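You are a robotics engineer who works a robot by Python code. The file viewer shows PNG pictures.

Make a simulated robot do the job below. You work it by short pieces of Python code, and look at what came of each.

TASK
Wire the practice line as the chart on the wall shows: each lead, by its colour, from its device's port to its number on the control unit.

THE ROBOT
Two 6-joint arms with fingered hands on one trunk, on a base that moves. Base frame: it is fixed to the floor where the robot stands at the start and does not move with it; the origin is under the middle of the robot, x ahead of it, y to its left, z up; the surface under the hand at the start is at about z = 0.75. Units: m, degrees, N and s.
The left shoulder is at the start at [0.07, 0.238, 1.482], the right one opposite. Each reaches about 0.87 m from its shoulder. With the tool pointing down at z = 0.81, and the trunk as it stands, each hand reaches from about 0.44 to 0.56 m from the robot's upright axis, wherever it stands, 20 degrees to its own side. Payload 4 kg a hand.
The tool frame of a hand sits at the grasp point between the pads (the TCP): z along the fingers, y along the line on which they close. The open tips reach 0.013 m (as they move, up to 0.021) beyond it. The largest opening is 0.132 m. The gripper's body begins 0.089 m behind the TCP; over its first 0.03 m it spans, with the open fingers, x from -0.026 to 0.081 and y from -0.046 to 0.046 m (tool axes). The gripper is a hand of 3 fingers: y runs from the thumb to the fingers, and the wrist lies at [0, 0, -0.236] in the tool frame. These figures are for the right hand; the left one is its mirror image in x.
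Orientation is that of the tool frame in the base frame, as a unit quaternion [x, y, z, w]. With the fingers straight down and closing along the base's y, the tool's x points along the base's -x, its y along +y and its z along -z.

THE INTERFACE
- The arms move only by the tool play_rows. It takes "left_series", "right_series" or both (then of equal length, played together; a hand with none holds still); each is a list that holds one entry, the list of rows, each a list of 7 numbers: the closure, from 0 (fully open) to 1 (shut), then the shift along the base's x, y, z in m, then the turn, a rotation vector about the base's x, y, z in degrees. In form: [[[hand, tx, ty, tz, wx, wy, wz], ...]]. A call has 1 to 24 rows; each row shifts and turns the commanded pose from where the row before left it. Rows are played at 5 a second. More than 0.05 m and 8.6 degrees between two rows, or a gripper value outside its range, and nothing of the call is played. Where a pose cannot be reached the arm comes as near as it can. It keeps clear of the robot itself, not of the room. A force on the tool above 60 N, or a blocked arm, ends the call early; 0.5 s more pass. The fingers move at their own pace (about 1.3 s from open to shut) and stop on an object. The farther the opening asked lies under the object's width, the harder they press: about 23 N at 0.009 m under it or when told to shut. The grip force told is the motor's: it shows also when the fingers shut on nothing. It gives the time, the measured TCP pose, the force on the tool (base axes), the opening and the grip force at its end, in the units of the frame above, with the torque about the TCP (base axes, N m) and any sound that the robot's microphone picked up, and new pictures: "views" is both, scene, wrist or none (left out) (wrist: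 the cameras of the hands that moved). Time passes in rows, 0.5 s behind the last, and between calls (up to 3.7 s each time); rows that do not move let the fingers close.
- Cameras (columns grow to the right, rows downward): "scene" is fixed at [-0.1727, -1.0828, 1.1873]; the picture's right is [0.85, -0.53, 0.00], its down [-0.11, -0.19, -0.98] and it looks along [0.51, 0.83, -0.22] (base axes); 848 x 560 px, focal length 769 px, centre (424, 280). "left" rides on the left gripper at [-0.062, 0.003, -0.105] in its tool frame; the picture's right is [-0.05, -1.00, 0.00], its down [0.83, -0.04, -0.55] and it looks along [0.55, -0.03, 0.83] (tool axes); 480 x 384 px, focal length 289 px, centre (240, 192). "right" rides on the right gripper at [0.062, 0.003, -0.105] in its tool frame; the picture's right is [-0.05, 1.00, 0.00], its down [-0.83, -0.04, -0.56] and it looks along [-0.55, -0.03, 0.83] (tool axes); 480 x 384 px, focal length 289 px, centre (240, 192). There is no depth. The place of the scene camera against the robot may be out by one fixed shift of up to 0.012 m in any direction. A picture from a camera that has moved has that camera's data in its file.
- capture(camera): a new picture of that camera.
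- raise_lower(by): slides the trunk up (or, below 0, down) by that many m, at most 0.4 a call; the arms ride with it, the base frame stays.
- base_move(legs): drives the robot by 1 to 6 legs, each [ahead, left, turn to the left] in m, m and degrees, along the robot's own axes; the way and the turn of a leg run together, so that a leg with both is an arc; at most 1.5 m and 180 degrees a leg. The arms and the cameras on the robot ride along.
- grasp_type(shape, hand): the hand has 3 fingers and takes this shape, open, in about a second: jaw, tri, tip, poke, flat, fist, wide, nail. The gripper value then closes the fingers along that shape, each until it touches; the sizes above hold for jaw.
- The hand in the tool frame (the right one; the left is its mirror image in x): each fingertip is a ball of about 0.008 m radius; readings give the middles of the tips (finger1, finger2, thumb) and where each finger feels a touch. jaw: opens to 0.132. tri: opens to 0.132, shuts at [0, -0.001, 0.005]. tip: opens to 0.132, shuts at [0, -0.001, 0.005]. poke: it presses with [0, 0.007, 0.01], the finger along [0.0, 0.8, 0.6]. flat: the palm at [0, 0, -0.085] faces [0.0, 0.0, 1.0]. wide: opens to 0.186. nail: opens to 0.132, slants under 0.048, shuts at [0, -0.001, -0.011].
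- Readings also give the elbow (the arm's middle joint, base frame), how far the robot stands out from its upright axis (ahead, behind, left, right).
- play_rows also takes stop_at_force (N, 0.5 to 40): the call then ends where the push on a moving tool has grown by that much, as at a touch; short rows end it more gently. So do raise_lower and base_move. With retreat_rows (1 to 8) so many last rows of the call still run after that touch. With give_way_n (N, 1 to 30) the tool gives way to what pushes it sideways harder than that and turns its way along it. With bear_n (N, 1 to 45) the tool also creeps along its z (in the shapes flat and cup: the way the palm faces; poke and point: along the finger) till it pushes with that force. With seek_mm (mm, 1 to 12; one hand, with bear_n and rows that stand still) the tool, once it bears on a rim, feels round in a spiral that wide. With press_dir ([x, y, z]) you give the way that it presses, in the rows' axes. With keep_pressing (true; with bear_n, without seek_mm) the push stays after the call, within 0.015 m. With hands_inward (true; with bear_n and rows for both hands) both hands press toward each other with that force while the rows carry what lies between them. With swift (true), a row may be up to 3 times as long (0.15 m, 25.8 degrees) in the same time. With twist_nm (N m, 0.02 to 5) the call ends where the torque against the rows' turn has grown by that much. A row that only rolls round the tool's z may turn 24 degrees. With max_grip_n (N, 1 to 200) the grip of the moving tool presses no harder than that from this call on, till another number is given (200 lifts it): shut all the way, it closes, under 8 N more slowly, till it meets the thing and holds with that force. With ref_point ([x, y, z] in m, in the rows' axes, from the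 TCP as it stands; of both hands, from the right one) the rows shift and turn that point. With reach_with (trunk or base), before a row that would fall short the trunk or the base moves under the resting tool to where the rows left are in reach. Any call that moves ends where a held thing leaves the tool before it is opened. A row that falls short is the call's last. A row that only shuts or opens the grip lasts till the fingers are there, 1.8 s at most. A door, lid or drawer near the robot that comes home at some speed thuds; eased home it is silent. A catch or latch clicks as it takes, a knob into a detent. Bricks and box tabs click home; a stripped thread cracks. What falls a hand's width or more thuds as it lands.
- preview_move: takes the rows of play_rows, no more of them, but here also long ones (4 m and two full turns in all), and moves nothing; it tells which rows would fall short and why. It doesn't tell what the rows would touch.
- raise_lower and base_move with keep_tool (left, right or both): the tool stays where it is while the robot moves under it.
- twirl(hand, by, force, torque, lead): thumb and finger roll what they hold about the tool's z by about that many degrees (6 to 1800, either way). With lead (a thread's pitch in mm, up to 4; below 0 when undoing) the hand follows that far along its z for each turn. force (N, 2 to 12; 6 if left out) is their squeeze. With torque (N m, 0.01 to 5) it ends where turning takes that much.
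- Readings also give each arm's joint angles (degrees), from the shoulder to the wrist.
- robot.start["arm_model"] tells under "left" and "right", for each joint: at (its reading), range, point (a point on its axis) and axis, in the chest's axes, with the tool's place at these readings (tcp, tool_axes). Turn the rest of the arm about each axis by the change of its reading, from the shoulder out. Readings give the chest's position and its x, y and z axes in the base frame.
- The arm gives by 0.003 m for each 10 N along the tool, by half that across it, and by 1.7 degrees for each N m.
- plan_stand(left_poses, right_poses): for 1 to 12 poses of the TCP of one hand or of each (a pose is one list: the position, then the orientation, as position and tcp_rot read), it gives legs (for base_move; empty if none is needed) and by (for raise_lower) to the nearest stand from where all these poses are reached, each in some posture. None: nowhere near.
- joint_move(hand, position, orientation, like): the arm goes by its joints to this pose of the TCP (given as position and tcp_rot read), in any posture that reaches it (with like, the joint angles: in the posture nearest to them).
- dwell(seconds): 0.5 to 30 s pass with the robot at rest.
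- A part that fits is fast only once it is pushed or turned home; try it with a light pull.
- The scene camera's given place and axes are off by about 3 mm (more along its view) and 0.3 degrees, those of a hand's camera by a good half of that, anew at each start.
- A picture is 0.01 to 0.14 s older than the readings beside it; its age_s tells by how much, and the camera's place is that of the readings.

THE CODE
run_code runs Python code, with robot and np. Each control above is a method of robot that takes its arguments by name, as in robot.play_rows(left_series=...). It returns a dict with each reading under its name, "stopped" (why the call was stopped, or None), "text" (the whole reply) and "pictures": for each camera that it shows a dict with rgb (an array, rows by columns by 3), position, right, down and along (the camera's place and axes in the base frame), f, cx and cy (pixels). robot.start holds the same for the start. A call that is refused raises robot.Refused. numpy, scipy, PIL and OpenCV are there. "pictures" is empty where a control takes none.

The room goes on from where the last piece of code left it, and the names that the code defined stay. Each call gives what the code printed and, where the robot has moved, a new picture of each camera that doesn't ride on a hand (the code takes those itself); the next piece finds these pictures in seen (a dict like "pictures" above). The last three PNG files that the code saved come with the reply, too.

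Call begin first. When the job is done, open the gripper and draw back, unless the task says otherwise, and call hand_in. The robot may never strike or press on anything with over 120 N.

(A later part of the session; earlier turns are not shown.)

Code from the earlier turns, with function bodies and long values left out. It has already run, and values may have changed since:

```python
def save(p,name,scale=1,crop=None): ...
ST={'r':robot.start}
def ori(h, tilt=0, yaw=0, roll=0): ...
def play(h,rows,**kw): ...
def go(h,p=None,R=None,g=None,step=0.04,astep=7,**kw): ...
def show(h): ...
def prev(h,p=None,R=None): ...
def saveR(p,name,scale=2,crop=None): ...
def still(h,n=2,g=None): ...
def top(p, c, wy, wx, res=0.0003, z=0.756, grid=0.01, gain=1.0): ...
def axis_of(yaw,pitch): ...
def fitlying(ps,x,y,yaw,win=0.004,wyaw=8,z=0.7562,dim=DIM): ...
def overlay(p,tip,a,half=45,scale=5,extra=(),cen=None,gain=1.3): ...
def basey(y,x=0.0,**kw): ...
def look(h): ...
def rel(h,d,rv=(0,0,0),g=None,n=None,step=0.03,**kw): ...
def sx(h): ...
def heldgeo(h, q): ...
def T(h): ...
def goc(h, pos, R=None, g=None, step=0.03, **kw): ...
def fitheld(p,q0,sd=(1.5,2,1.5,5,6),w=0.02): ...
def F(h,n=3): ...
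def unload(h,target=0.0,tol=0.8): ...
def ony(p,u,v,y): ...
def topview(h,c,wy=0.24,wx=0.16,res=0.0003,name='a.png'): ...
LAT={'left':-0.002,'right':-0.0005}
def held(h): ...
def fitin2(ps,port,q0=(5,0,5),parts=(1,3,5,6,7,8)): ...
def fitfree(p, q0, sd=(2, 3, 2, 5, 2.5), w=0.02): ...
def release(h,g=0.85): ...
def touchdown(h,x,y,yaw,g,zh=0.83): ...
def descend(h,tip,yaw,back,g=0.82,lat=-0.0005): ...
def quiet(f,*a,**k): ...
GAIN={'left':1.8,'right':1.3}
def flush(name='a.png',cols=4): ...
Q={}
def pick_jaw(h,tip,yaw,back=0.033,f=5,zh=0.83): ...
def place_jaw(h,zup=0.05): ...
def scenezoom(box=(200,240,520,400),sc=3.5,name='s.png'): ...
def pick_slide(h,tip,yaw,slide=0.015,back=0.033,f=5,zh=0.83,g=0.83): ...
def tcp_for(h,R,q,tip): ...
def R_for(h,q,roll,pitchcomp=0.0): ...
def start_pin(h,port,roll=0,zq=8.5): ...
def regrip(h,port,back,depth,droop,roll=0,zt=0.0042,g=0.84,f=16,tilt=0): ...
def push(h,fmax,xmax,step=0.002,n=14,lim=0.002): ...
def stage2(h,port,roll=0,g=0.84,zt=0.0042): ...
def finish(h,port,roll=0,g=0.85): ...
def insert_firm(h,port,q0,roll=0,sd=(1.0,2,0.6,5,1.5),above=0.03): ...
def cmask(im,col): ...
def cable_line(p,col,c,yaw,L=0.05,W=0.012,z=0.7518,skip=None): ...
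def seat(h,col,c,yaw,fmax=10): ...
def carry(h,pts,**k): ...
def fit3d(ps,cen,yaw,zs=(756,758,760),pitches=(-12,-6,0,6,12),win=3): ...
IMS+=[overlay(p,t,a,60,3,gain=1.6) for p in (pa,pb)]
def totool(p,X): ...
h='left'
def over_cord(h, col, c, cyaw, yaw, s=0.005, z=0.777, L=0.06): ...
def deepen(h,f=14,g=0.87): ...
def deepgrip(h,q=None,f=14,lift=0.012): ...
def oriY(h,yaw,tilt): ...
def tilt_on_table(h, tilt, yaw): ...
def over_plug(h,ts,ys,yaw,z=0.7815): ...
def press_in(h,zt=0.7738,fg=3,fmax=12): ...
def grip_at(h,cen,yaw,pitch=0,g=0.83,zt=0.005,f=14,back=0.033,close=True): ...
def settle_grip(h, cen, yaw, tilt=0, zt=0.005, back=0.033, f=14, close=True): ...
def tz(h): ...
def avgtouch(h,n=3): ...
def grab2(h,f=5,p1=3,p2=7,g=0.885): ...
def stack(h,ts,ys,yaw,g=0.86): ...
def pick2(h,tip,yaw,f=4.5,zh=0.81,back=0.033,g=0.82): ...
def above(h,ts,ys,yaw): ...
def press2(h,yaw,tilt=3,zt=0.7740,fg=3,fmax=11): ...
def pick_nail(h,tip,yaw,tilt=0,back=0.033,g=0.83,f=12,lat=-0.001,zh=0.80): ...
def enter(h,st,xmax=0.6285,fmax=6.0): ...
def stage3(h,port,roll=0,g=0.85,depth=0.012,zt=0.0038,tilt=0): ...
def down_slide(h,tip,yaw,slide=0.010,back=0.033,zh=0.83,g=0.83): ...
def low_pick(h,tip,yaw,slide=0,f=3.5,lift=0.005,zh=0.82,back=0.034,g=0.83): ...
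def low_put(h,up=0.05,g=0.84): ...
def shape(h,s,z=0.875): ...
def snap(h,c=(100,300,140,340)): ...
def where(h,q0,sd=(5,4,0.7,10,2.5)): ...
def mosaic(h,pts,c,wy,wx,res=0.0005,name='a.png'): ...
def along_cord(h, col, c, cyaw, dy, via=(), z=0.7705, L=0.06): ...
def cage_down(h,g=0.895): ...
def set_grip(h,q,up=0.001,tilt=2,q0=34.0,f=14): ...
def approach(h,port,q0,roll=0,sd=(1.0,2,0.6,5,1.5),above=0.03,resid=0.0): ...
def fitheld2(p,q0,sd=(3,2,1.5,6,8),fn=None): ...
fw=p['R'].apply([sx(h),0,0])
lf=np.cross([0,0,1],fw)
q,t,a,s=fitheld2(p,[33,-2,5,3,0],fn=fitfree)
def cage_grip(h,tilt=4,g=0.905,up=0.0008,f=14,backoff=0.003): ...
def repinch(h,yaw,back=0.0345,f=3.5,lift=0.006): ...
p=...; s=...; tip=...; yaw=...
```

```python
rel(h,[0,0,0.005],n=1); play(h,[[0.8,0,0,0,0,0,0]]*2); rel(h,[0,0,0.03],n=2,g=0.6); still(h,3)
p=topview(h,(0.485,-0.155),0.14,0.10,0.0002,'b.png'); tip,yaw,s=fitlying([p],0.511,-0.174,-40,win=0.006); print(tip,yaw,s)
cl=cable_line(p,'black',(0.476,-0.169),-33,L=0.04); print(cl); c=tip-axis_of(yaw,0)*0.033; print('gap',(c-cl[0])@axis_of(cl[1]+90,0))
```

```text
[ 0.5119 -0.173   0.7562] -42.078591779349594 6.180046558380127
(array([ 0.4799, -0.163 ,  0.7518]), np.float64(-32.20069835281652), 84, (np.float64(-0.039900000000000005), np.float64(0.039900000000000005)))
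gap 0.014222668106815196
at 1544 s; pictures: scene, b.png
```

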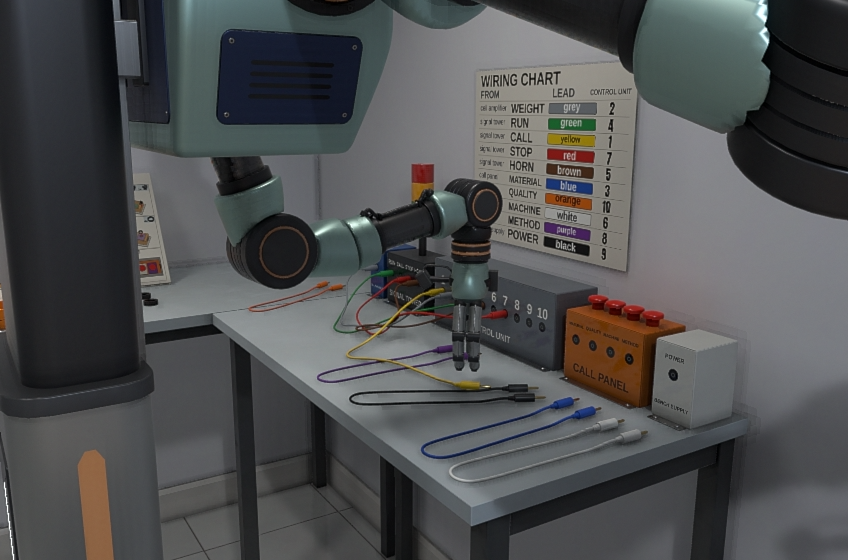

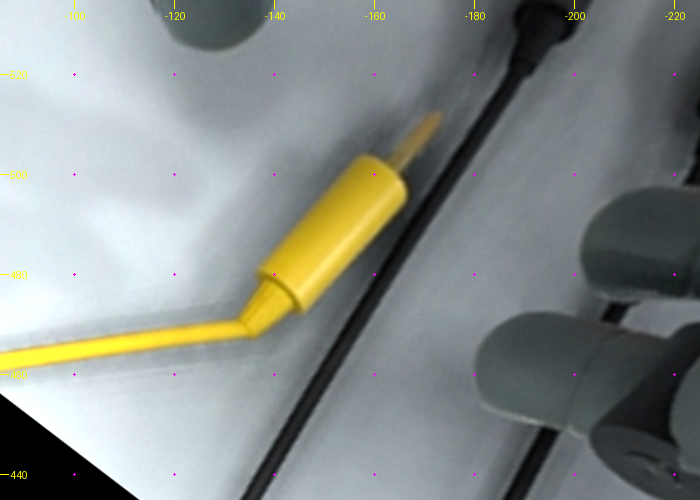

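```python
def fingers_on(h,c,yaw,g,f=2.0):
    R=ori(h,0,yaw); play(h,[[g,0,0,0,0,0,0]]*3); lat=np.mean([np.array(still(h,1)[h+'_fingertips'])[:2,1].mean() for i in range(2)])
    P=np.array([c[0],c[1],0])-R.apply([0,lat+0.001,0])
    goc(h,[P[0],P[1],0.79],R); still(h,1); goc(h,[P[0],P[1],0.775],R,step=0.006,stop_at_force=2); still(h,1); goc(h,[P[0],P[1],0.772],R,n=1)
    quiet(rel,h,[0,0,-0.010],n=10,stop_at_force=f); return snap(h,(60,340,100,380)),R
c=cl[0]-axis_of(cl[1],0)*0.008
p,R=fingers_on(h,c,cl[1],0.66); print(p['tcp'])
r=rel(h,R.apply([0,0.016,0]),n=8,bear_n=2.0); p=snap(h,(60,340,100,380)); print(p['tcp'],T(h))
rel(h,[0,0,0.035],n=4); still(h,3)
p=look(h); tip,yaw,s=fitlying([p],*tip[:2],yaw,win=0.006); print(tip,yaw,s); IMS.append(overlay(p,tip,axis_of(yaw,0),95,2.4,gain=GAIN[h]))
cl=cable_line(p,'black',(0.472,-0.175),-32,L=0.04); print(cl); c=tip-axis_of(yaw,0)*0.033; print('gap',(c-cl[0])@axis_of(cl[1]+90,0)); flush()
```

```text
[ 0.4892 -0.132   0.7648]
[ 0.4813 -0.1456  0.7653] t=1553.5 p=[ 0.481  -0.144   0.7661] F=[1.0, 1.5, 2.3] w=0.0443 gf=0.0 tips=[[29.3, 6.2], [32.3, 5.5], [-31.4, 5.4]] touch=None
[ 0.5133 -0.1702  0.7562] -39.44568856174798 6.000633239746094
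(array([ 0.4695, -0.1791,  0.7518]), np.float64(-35.26013860917725), 69, (np.float64(-0.039900000000000005), np.float64(0.0285)))
gap 0.034982103032953564
at 1556 s; pictures: scene, a.png
```

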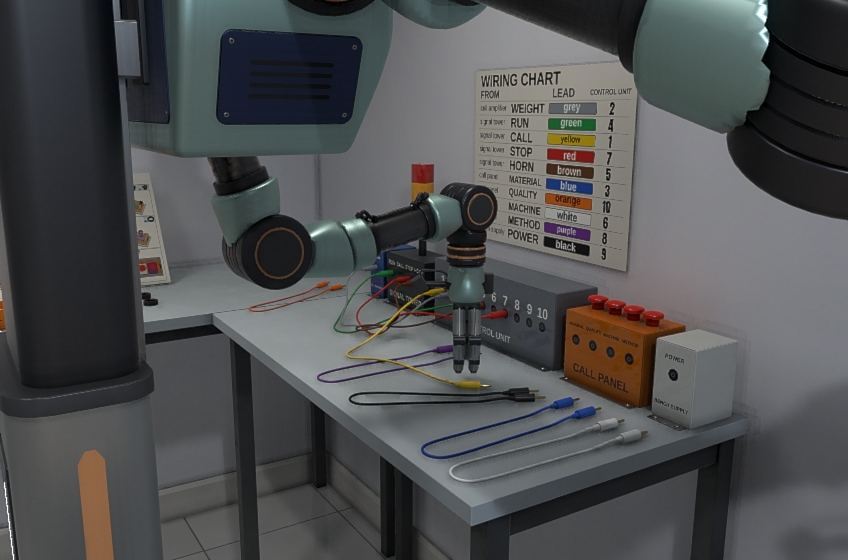

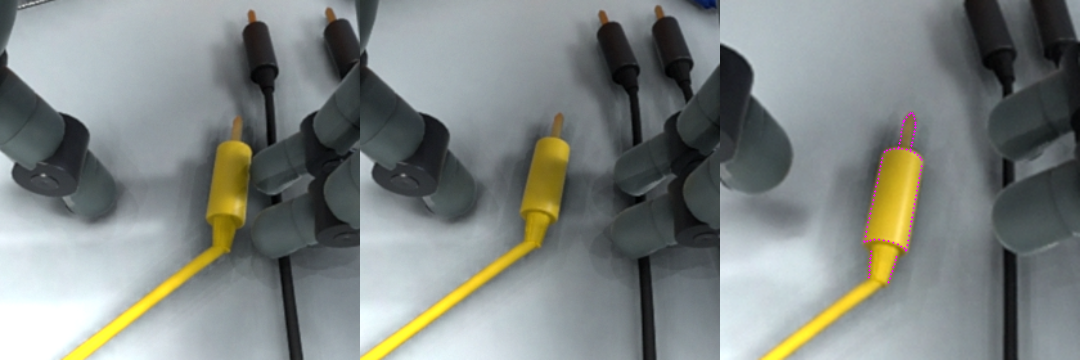

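```python
try:
    low_pick(h,tip,yaw,zh=0.80,lift=0.006,g=0.84,back=0.035)
    c=cl[0]-axis_of(cl[1],0)*0.012
    along_cord(h,'black',c,cl[1],-9)
    q=cage_grip(h,tilt=4,backoff=0.003)
finally: flush()
```

```text
hover fit [ 0.5134 -0.17    0.7562] -39.6 6.25
fit [ 0.5142 -0.1713  0.7562] -39.3 5.73 corr [0.6 2.7]
held True [33.5 -1.4  8.6  2.2  0.5] 5.47 [6.9, 7.3, 6.3] 0.0077 [ 0.4866 -0.1521  0.7707]
  cord [ 0.4602 -0.1713  0.7518] -35.3 (100, (np.float64(-0.0599), np.float64(0.059500000000000004))) err 1.0 [6.9, 7.2, 6.9]
  cord [ 0.4604 -0.1711  0.7518] -35.3 (97, (np.float64(-0.0599), np.float64(0.059500000000000004))) err 0.3 [7.1, 6.8, 7.4]
  caged 0.7688 [ 0.4558 -0.1708  0.7644] [31.3 -2.5  5.   5.7 -0.1] 5.68 0.0126
   [8.3, 8.0, 6.4] 0.0051 4.9
  deep True [31.  -2.4  6.3 -0.5 -4.2] 5.24 (array([7.8, 8.2, 6.8]), np.float64(4.4))
at 1579 s; pictures: scene, a.png
```

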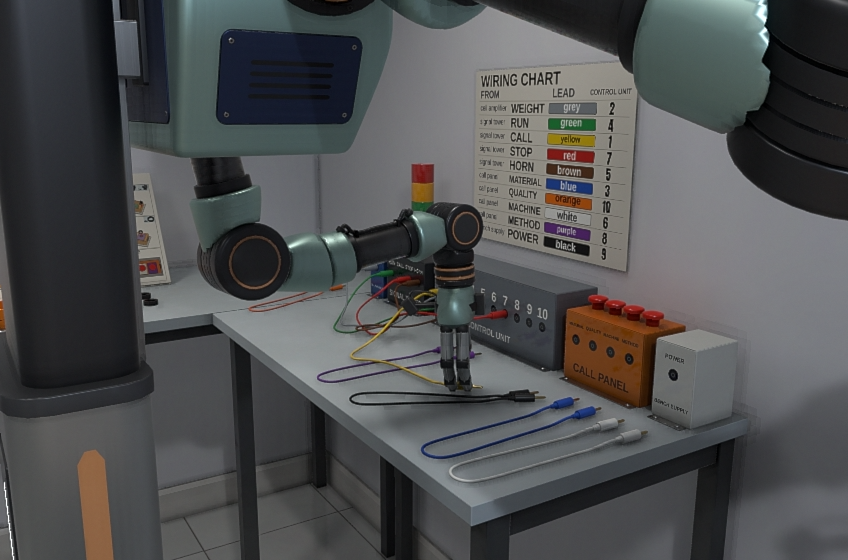

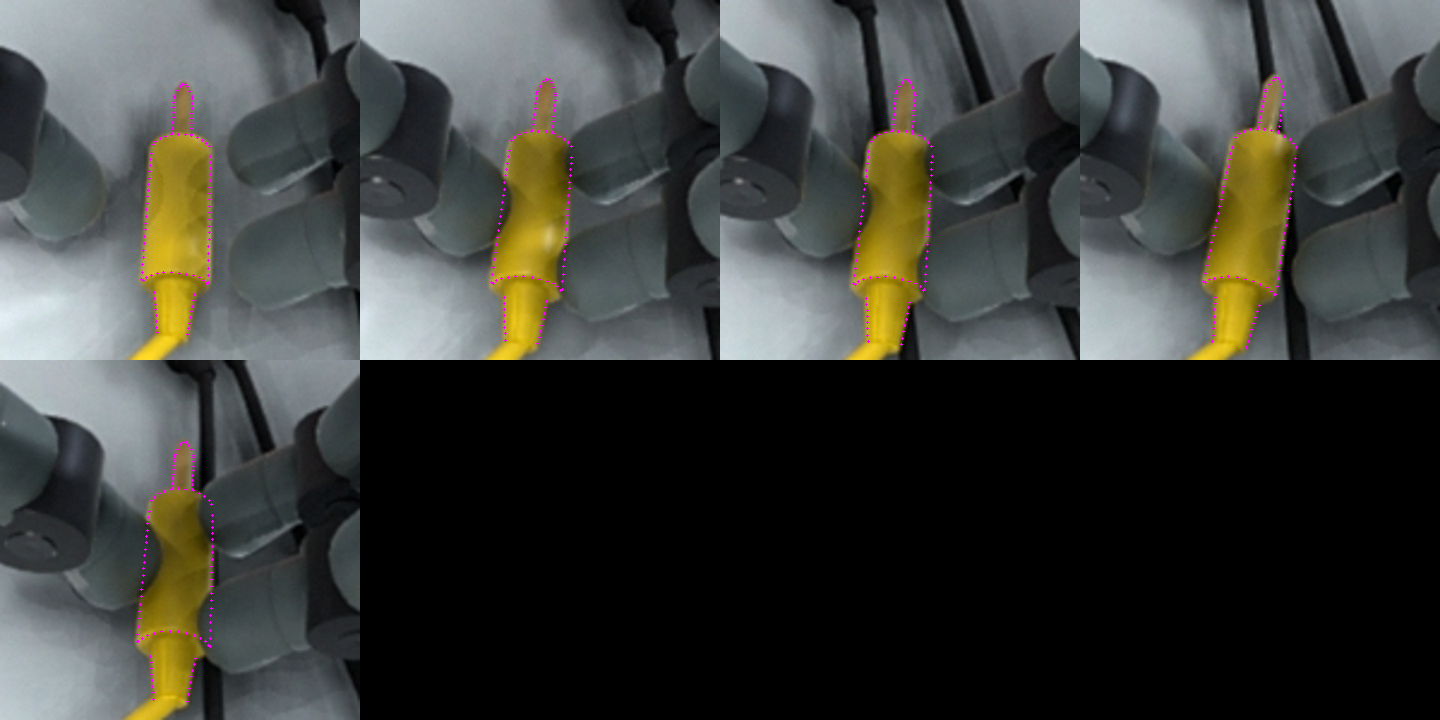

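```python
def cross_grip(h,tilt=8,g=0.885,up=0.0006,f=14,q0=33.5):
    p=look(h); fw=p['R'].apply([sx(h),0,0]); fw[2]=0; yaw=np.degrees(np.arctan2(fw[1],fw[0]))
    quiet(rel,h,[0,0,-0.012],n=8,stop_at_force=1.0)
    play(h,[[g,0,0,0,0,0,0]]*2)
    p=look(h); rel(h,[0,0,0],(ori(h,tilt,yaw)*p['R'].inv()).as_rotvec(degrees=True),n=3,ref_point=list(map(float,p['R'].apply([sx(h)*-0.012,0,0.005]))))
    quiet(rel,h,[0,0,-0.008],n=8,stop_at_force=1.5); p=look(h)
    q,t,a,s=fitheld2(p,[Q[h][0],Q[h][1],5.5,Q[h][3],0],fn=fitfree); print('  caged',np.round(p['tcp'],4),np.round(q,1),round(s,2),ST['r'][h+'_gripper_width']); IMS.append(overlay(p,t,a,75,2.4,gain=GAIN[h]))
    fw=p['R'].apply([sx(h),0,0]); fw[2]=0; d=np.clip((q[0]-q0)/1000,-0.003,0.003)
    rel(h,fw*d+[0,0,up],n=1)
    play(h,[[1,0,0,0,0,0,0]]*4,max_grip_n=f); print('  ',tz(h),ST['r'][h+'_gripper_width'],ST['r'][h+'_gripper_force'])
    rel(h,[0,0,0.010],n=3); still(h,1); p=look(h)
    q,t,a,s=fitheld2(p,[q[0]-d*1000,LAT[h]*1000,5.5,0,0]); Q[h]=q; print('  deep',held(h),np.round(q,1),round(s,2),avgtouch(h,2)); IMS.append(overlay(p,t,a,75,2.4,gain=GAIN[h]))
    return q
try:
    play(h,[[1,0,0,0,0,0,0]],max_grip_n=7)
    carry(h,[(0.462,-0.14,0.774,-62),(0.465,-0.08,0.776,-72),(0.467,-0.035,0.776,-74)],step=0.008)
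    p=over_cord(h,'purple',(0.47,-0.02),-3,-74,s=0.004,z=0.774); saveR(p,'b.png',2)
    q=cross_grip(h)
finally: flush()
```

```text
cord [ 0.4702 -0.0166  0.7518] 0.1 (31, (np.float64(-0.0599), np.float64(-0.0419))) err 2.5
  cord [ 0.4702 -0.0173  0.7518] 0.1 (27, (np.float64(-0.0599), np.float64(-0.0443))) err 0.3
  caged [ 0.4654 -0.0119  0.7661] [ 34.4  -3.3   5.  -14.6  -5.5] 5.56 0.0151
   [4.7, 4.6, 4.0] 0.0086 14.1
  deep True [36.5 -2.   5.5 -7.1 -7.3] 5.54 (array([4.8, 5.4, 4.1]), np.float64(8.6))
at 1596 s; pictures: scene, b.png, a.png
```

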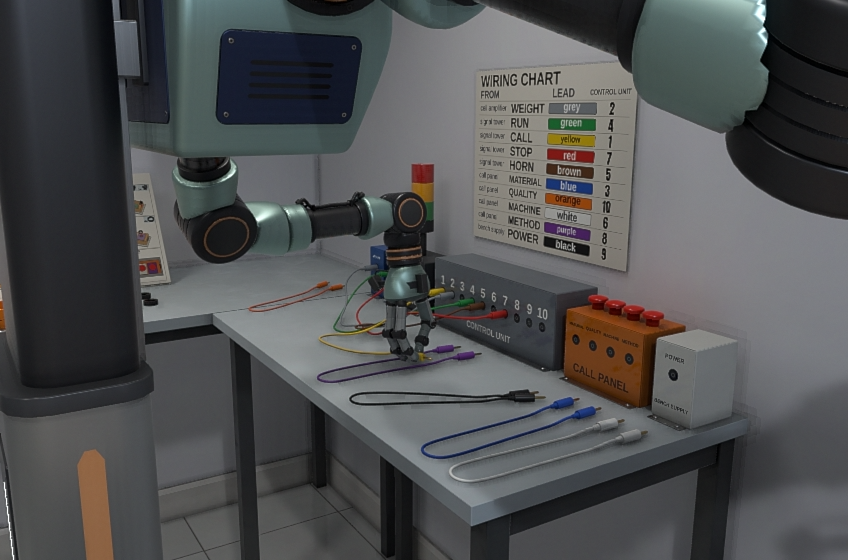

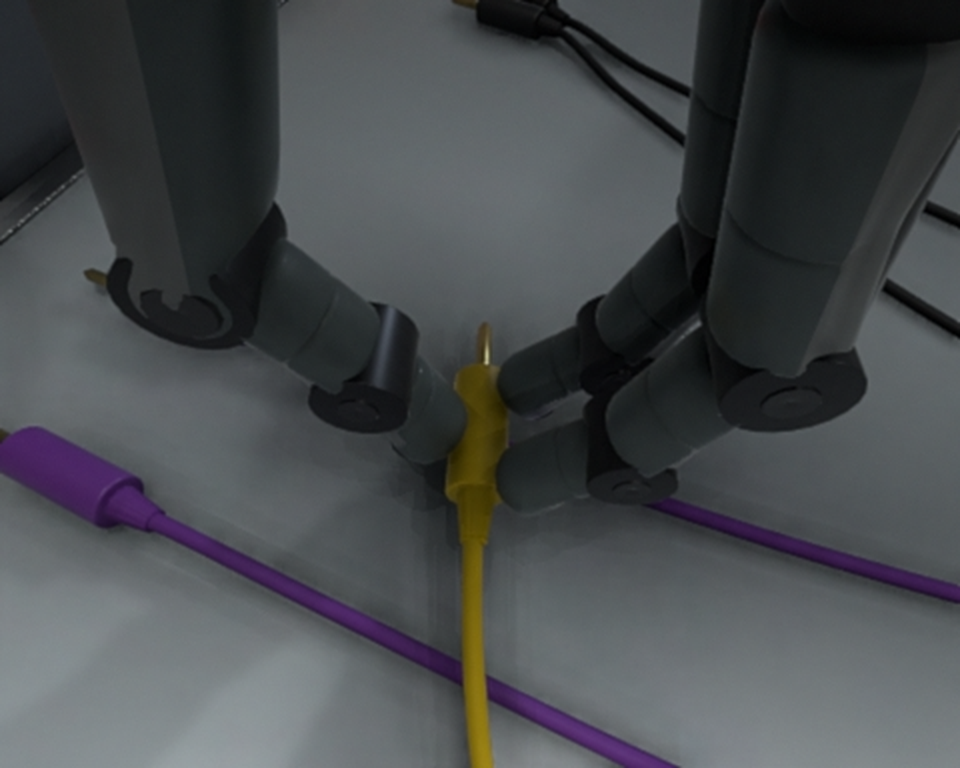

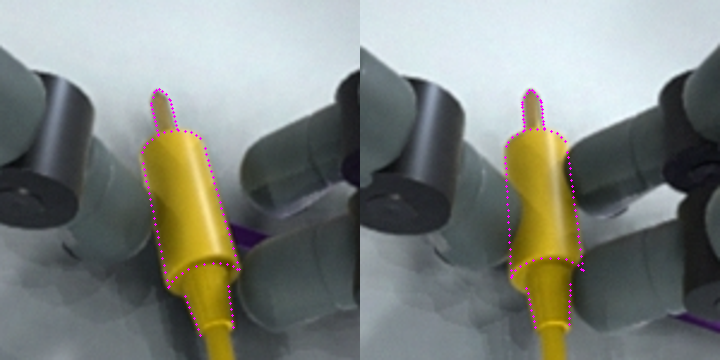

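```python
carry(h,[(0.45,0.02,0.82,-55),(0.44,0.06,0.85,-35)])
basey(-0.20); print(held(h),F(h))
carry(h,[(0.45,0.23,0.865,-10)])
basey(-0.04); print(held(h),F(h))
carry(h,[(0.50,0.37,0.865,0),(0.57,0.352,0.865,0)],shots=True,box=(250,220,570,410)); still(h,1)
p=look(h); q,t,a,s=fitheld2(p,Q[h]); print(np.round(q,1),s,avgtouch(h,2)); Q[h]=q
st=approach(h,'CALL',q,roll=0,above=0.025); saveR(st[0],'b.png',2); print(T(h)); flush()
```

```text
base [0.0006, -0.1991, 0.4] None
True [ 0.01 -0.07  0.03]
base [-0.0062, -0.0377, 0.2] None
True [-0.14  0.12 -0.07]
[37.  -2.3  5.8 -6.7 -7.6] 5.333117276261364 (array([3.9, 6.4, 3.8]), np.float64(9.2))
  align [37.  -2.3  5.8 -6.6 -7.8] d [ 8.2 -0.1  0.4] ax [-0.  -0.3] 5.16 0.98
  align [36.9 -2.3  5.8 -6.6 -8.2] d [2.3 0.3 0.7] ax [-0.1 -0.6] 5.39 0.9
  align [36.9 -2.3  5.8 -6.6 -8.1] d [2.3 0.4 0.8] ax [-0.1 -0.5] 5.2 0.92
  align [36.9 -2.3  5.8 -6.6 -8.1] d [ 3.7 -0.5 -0.2] ax [-0.  -0.4] 5.26 0.94
t=1615.1 p=[0.6078 0.3518 0.8275] F=[0.06, 0.15, -0.11] w=0.0092 gf=13.9 tips=[[12.2, 3.9], [10.8, 4.7], [-11.6, 4.5]] touch=[[-9.7, 7.3, 4.0], [10.5, 5.1, 5.7], [1.1, -5.8, 4.9]]
at 1615 s; pictures: scene, s.png, b.png, a.png
```

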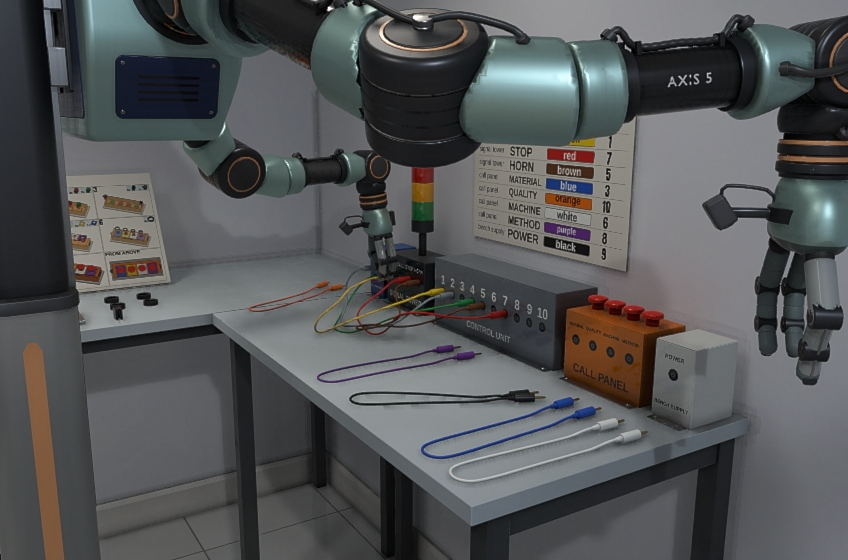

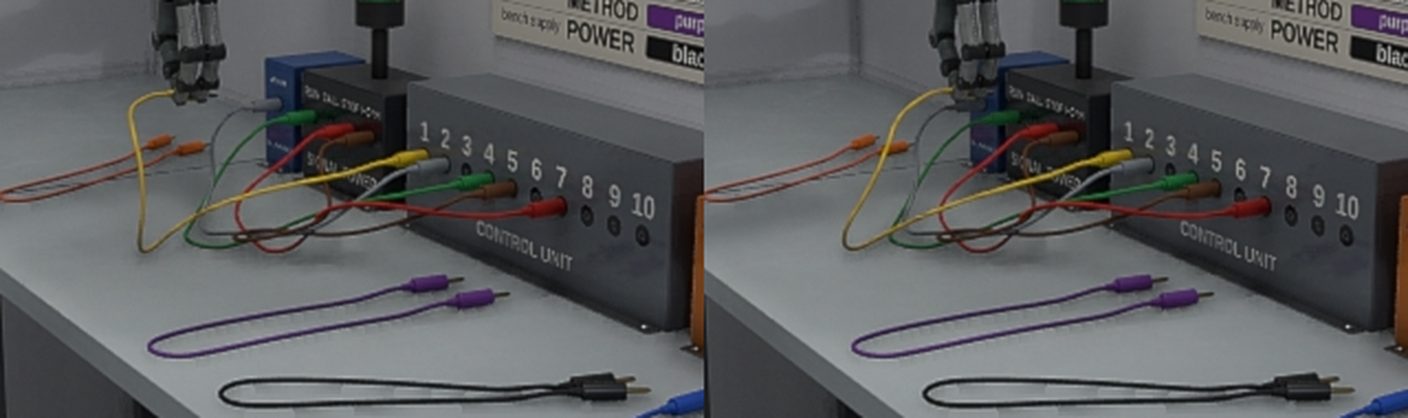

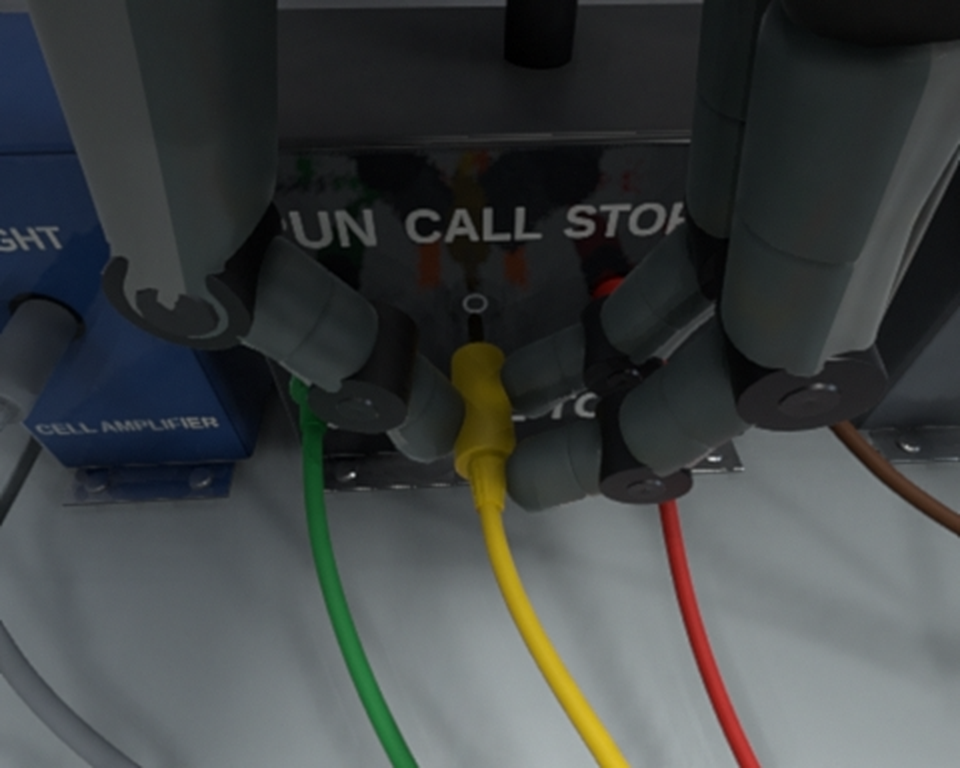

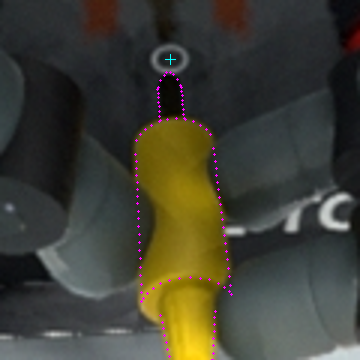

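```python
sn,dep=enter(h,st,xmax=0.6255,fmax=5.5); print(T(h),ST['r'][h+'_torque'])
if dep>0.009:
    unload(h,0,1.0)
    sn=stage3(h,'CALL',roll=0,g=0.875,depth=min(dep,0.0125),zt=0.0048,tilt=3)
    if sn: finish(h,'CALL',g=0.875)
flush()
```

```text
push [-0.6  -0.28 -0.75] 0.6135 14.3 
   push [-0.34 -0.62 -0.16] 0.6156 13.9 
   push [-1.9  -0.2   0.04] 0.617 14.4 
   push [-3.6  -0.03 -0.08] 0.6191 13.9 
   push [-3.3  -0.47 -0.01] 0.6214 13.7 
   push [-2.99  0.1  -0.19] 0.6224 14.3 
   push [-3.63 -0.57 -0.02] 0.6247 14.1 
   push [-5.58 -0.45 -0.06] 0.625 14.0 
  depth 13.2
  in hand [35.9 -2.2  5.4 -7.1 -8.3]
t=1623.7 p=[0.625  0.3513 0.8265] F=[-5.58, -0.45, -0.06] w=0.0085 gf=14.0 tips=[[11.5, 4.4], [10.8, 4.7], [-11.6, 4.5]] touch=[[-9.7, 7.7, 5.0], [10.1, 4.8, 5.5], [0.6, -6.0, 4.0]] [0.03, 0.03, 0.0]
  regrip [40.7 -1.2  3.2 -0.4 -1.7] 6.14 tcp [0.6211 0.3507 0.8232] e [ 0.1  0.8 -0.8]
   t=1630.3 p=[0.6199 0.352  0.8245] F=[-0.31, -0.06, 0.2] w=0.0075 gf=13.9 tips=[[10.0, 5.3], [12.3, 4.8], [-12.0, 2.7]] touch=[[-10.3, 4.1, 4.9], [12.0, 5.9, 4.9], [0.0, -6.2, 4.2]]
   push [-4.48 -0.73  0.03] 0.6212 19.6 
   push [-6.39  0.28  0.95] 0.6215 19.6 
   push [-8.51 -0.87  0.65] 0.6219 19.8 
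   push [-11.07  -0.22   0.41] 0.6229 19.7 
   push [-9.42  0.05  0.17] 0.6273 19.7 ['heard: snap']
  SNAP, seated [-13.29   0.21   2.3 ] [0.6272 0.3512 0.8242]
  final depth/yaw/pitch [20.5  0.7  3.4] 6.3
at 1644 s; pictures: scene, a.png
```

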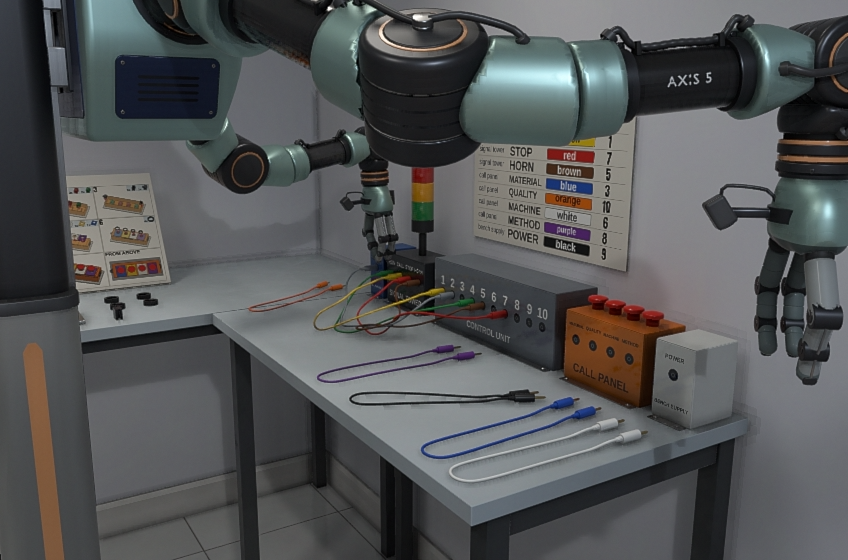

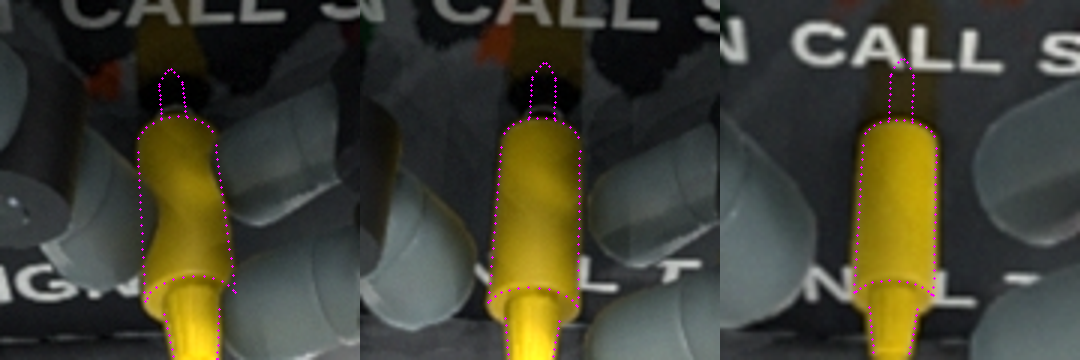

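```python
goc('left',[0.50,0.32,0.88],ori('left',0,0),g=0.5)
by=ST['r']['robot x, y, heading'][1]
h='right'; show(h)
go(h,np.array([0.48,by-0.54,0.93]),ori(h,0,-15)); go(h,np.array([0.50,by-0.40,0.885]),ori(h,0,0))
ps=mosaic(h,[(0.52,-0.40,0.875),(0.39,-0.40,0.875),(0.39,-0.30,0.875),(0.39,-0.22,0.875),(0.52,-0.22,0.875),(0.52,-0.31,0.875)],(0.47,-0.27),0.46,0.38)
saveR(ps[-1],'b.png',2)
```

```text
right p [ 0.4184 -0.7194  0.9784] F [-0.9, -0.1, 0.8] T [0.0, -0.01, -0.02] w 0.0523 gf 0.2 J [18.4, 65.8, 0.0, 63.8, 60.5, -96.4, -73.7]
OFF right [ 0.4774 -0.579   0.9283] 0.0034 0.2
OFF right [ 0.5025 -0.4382  0.8869] 0.0032 0.2
at 1659 s; pictures: scene, a.png, b.png
```

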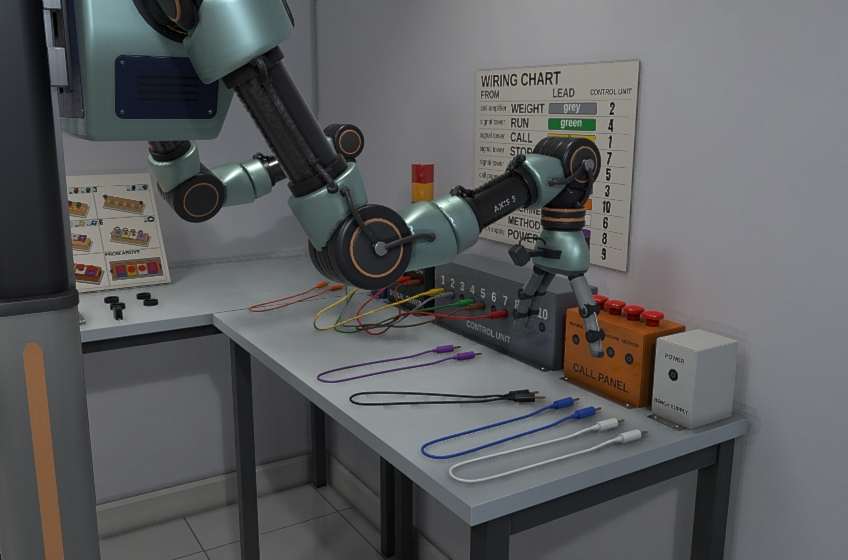

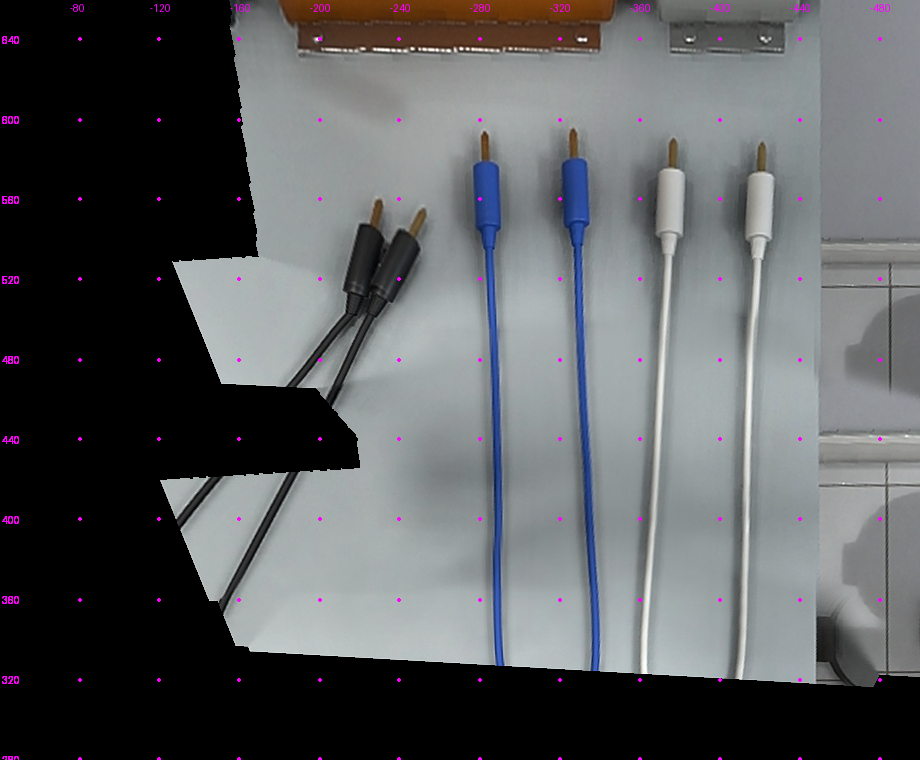

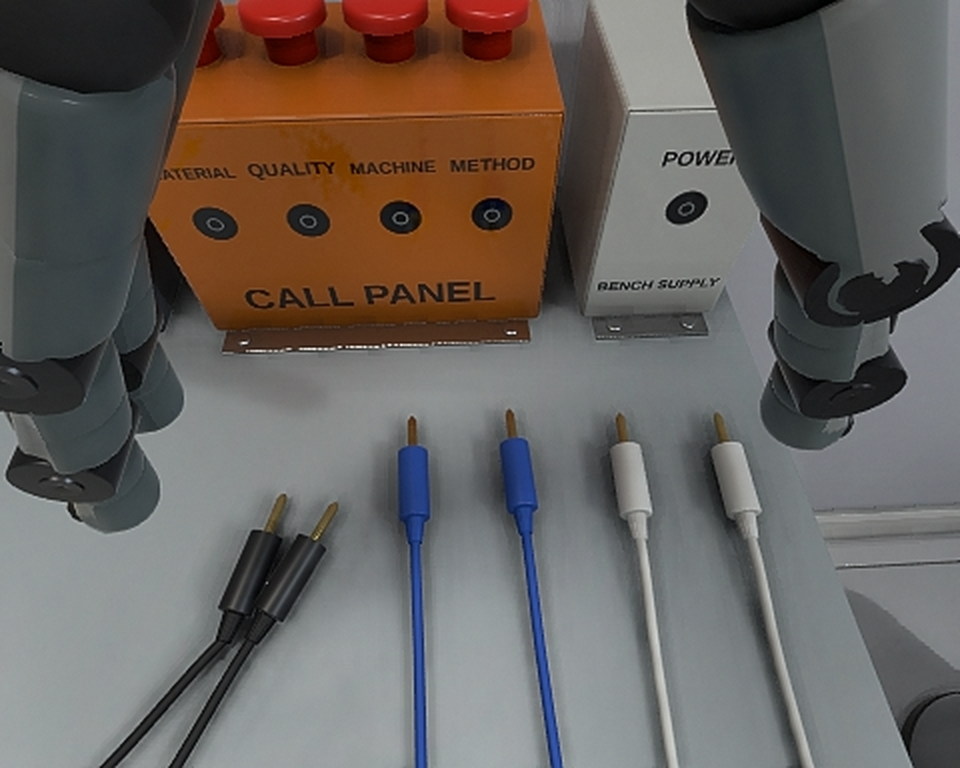

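```python
print([l for l in ST['r']['text'].split('\n') if 'stand' in l or 'elbow' in l or 'chest' in l])
print({k:v for k,v in ST['r'].items() if 'out' in k or 'elbow' in k})
go(h,np.array([0.48,by-0.54,0.93]),ori(h,0,-15),g=0.0); go(h,np.array([0.42,by-0.68,0.98]),ori(h,0,-40))
ims=[]
for tl,yw in ((0,-60),(25,-80),(25,-110)):
    prev(h,None,ori(h,tl,yw)); go(h,None,ori(h,tl,yw)); still(h,1); p=look(h); ims.append(p['rgb'][::-1,::-1]); print(p['position'],p['along']); globals()['pr%d'%len(ims)]=p
save(np.hstack(ims),'a.png',1.3)
save(top(pr1,(0.1,-1.0),1.4,1.4,0.002,z=0.0,grid=0.1),'b.png'); save(top(pr3,(0.0,-1.1),1.4,1.4,0.002,z=0.0,grid=0.1),'c.png')
```

```text
['left_elbow: [0.1898, 0.3102, 1.0368]', 'right_elbow: [0.2124, -0.3083, 1.0283]', 'stands out: [0.563, 0.246, 0.431, 0.359]', 'chest position: [-0.0008, -0.0375, 1.3122]', 'chest axes: [[1.0, 0.004, -0.0028], [-0.004, 1.0, -0.0003], [0.0028, 0.0003, 1.0]]']
{'left_elbow': [0.1898, 0.3102, 1.0368], 'right_elbow': [0.2124, -0.3083, 1.0283], "right joints allow a turn about the tool's z of": [260.0, -80.0], 'stands out': [0.563, 0.246, 0.431, 0.359]}
OFF right [ 0.42   -0.7171  0.9832] 0.0033 0.4
every row is in reach
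right fingertips at the last pose, as now bent (base frame): [[0.477, -0.671, 0.977], [0.49, -0.691, 0.978], [0.355, -0.756, 0.978]]
[ 0.3898 -0.6633  1.0882] [ 0.2558 -0.4942 -0.8308]
every row is in reach
right fingertips at the last pose, as now bent (base frame): [[0.491, -0.697, 0.972], [0.495, -0.718, 0.983], [0.346, -0.733, 0.979]]
[ 0.4043 -0.6197  1.0506] [ 0.1238 -0.8467 -0.5174]
every row is in reach
right fingertips at the last pose, as now bent (base frame): [[0.492, -0.736, 0.972], [0.485, -0.756, 0.983], [0.348, -0.694, 0.979]]
[ 0.4549 -0.626   1.0516] [-0.3171 -0.7936 -0.5192]
at 1669 s; pictures: scene, a.png, b.png, c.png
```

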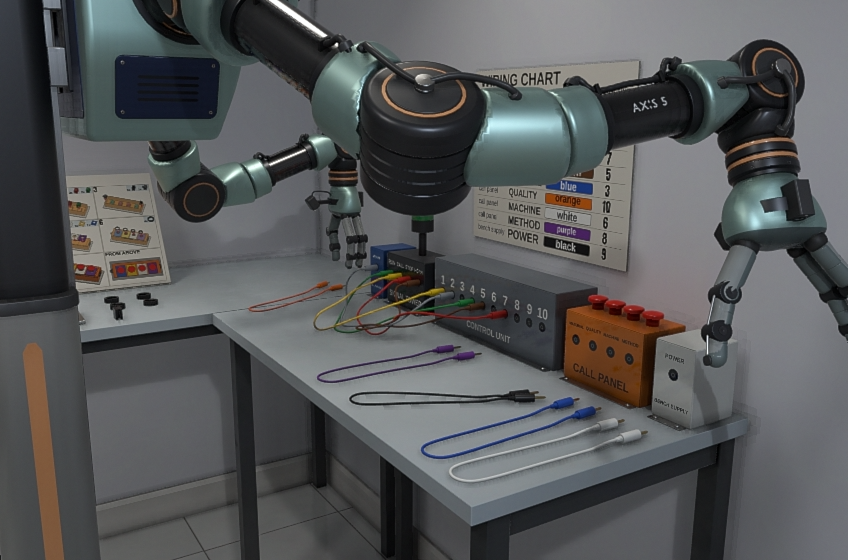

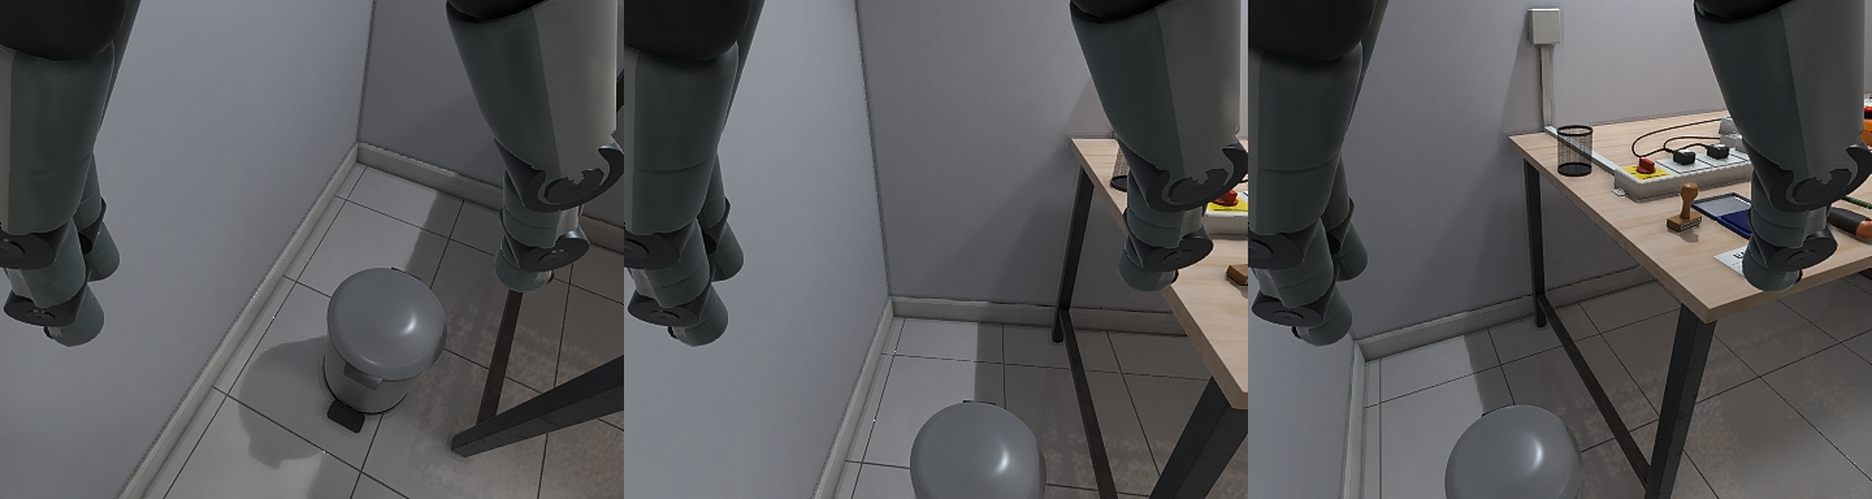

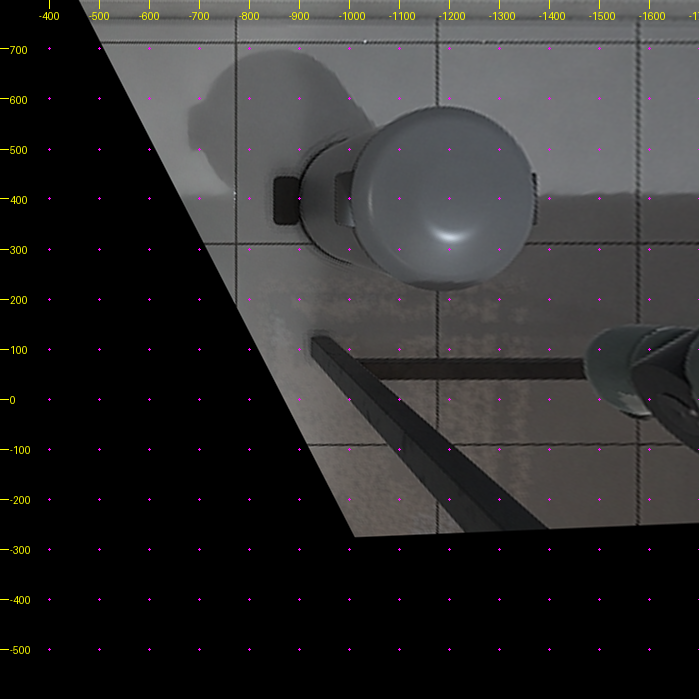

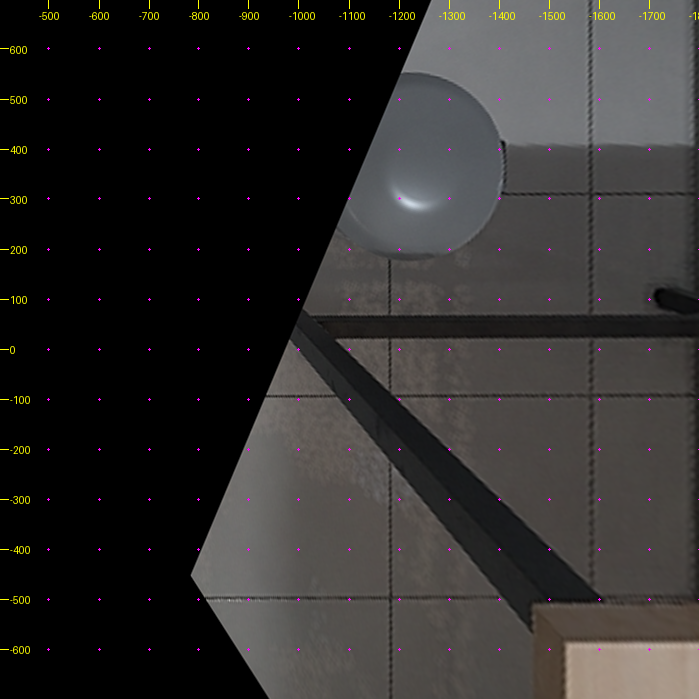

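```python
def along_cord(h,col,c,cyaw,dy,via=(),z=0.7705,L=0.06,refit=True):
    c=np.array([c[0],c[1],0.7518])
    if via: carry(h,via,step=0.006)
    for i in range(3):
        R=ori(h,0,cyaw+dy); t0,a0=heldgeo(h,Q[h]); P=c-R.apply(t0-a0*0.033); P[2]=z
        goc(h,P,R,step=0.006); still(h,1); p=look(h)
        if not held(h): raise RuntimeError('plug lost')
        cl=cable_line(p,col,c,cyaw,L=L,skip=(-0.03,0.025)) if refit else None; X=p['tcp']+p['R'].apply(t0-a0*0.033)
        if cl is not None and abs(cl[1]-cyaw)<4 and np.linalg.norm(cl[0]-c)<0.004: c,cyaw=cl[0],cl[1]
        e=(c-X)@axis_of(cyaw+90,0); print('  cord',np.round(c,4),round(cyaw,1),None if cl is None else cl[2:],'err',round(e*1000,1),tz(h))
        if abs(e)<0.0009: break
    q,t,a,s=fitheld(p,Q[h]); IMS.append(overlay(p,t,a,75,2.4,gain=GAIN[h]))
go(h,None,ori(h,0,-40)); go(h,np.array([0.48,by-0.54,0.93]),ori(h,0,-15)); go(h,np.array([0.50,by-0.40,0.885]),ori(h,0,0))
LAT['right']=-0.002
goc(h,[0.48,-0.325,0.82],ori(h,0,0),g=0.5); still(h,2); p=look(h)
cl=cable_line(p,'blue',(0.482,-0.3305),1.5,L=0.04); print(cl)
try:
    goc(h,[0.555,-0.285,0.82],ori(h,0,1),g=0.78); still(h,1)
    low_pick(h,(0.594,-0.282,0.756),1.5,zh=0.805,lift=0.006,g=0.84,back=0.0345)
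    print(T(h))
finally: flush()
```

```text
OFF right [ 0.4971 -0.4385  0.8874] 0.0038 0.3
(array([ 0.482 , -0.3315,  0.7518]), np.float64(2.473922163216524), 134, (np.float64(-0.039900000000000005), np.float64(0.039900000000000005)))
hover fit [ 0.5944 -0.2833  0.7562] 2.1 6.19
fit [ 0.5939 -0.2821  0.7562] 2.2 5.81 corr [0.4 2.7]
held True [33.9  1.9  8.  -0.6  0.5] 5.91 [7.4, 8.4, 7.1] 0.0107 [ 0.5593 -0.2817  0.7695]
t=1689.2 p=[ 0.5582 -0.2827  0.7706] F=[0.03, 0.29, -0.05] w=0.0107 gf=3.4 tips=[[12.6, 5.4], [13.3, 5.4], [-12.1, 2.1]] touch=[[12.3, 7.1, 7.4], [-10.9, 7.0, 8.4], [-0.1, -5.4, 7.1]]
at 1689 s; pictures: scene, a.png
```

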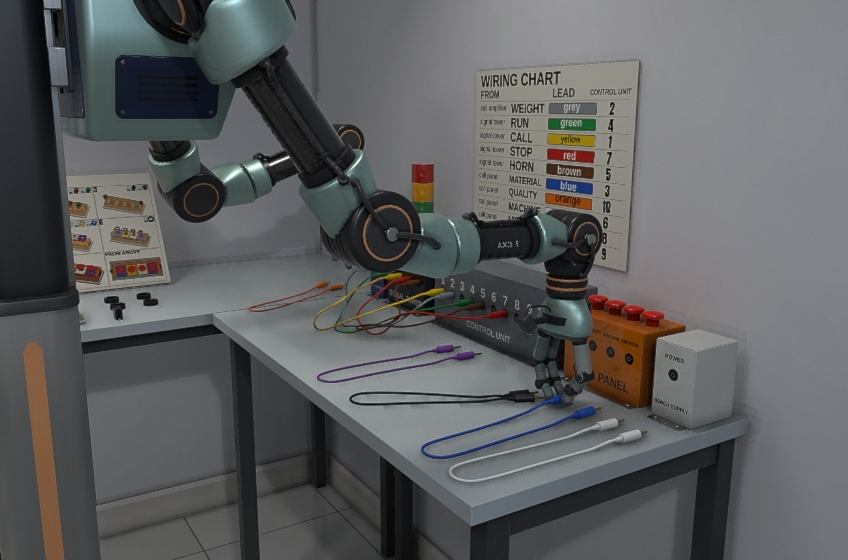

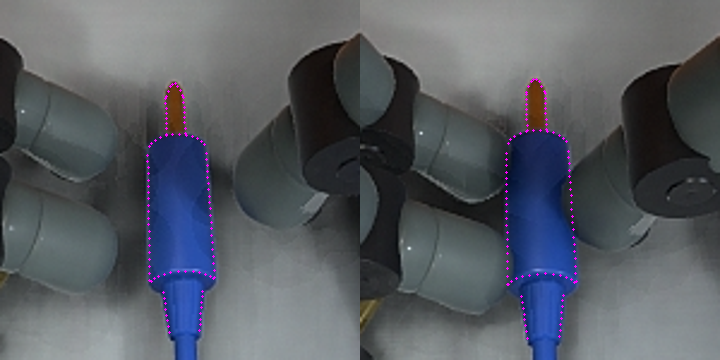

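```python
LAT['right']=0.001
try:
    along_cord(h,'blue',cl[0],cl[1],-17,via=[(0.525,-0.295,0.7705,-6),(0.495,-0.312,0.7705,-12)],refit=False)
    q=cage_grip(h,tilt=3,g=0.895,backoff=0,up=0.0003)
finally: flush()
```

```text
cord [ 0.482  -0.3315  0.7518] 2.5 None err -1.5 [7.2, 8.0, 7.0]
  cord [ 0.482  -0.3315  0.7518] 2.5 None err 0.5 [6.5, 8.0, 7.9]
  caged 0.7675 [ 0.4793 -0.3353  0.7642] [34.   1.3  3.5  0.7 -6. ] 5.09 0.0133
   [3.4, 3.5, 4.1] 0.0117 14.1
  deep True [35.   2.3  4.2 -1.7 -3.8] 5.43 (array([3.2, 4.2, 4. ]), np.float64(11.7))
at 1705 s; pictures: scene, a.png
```

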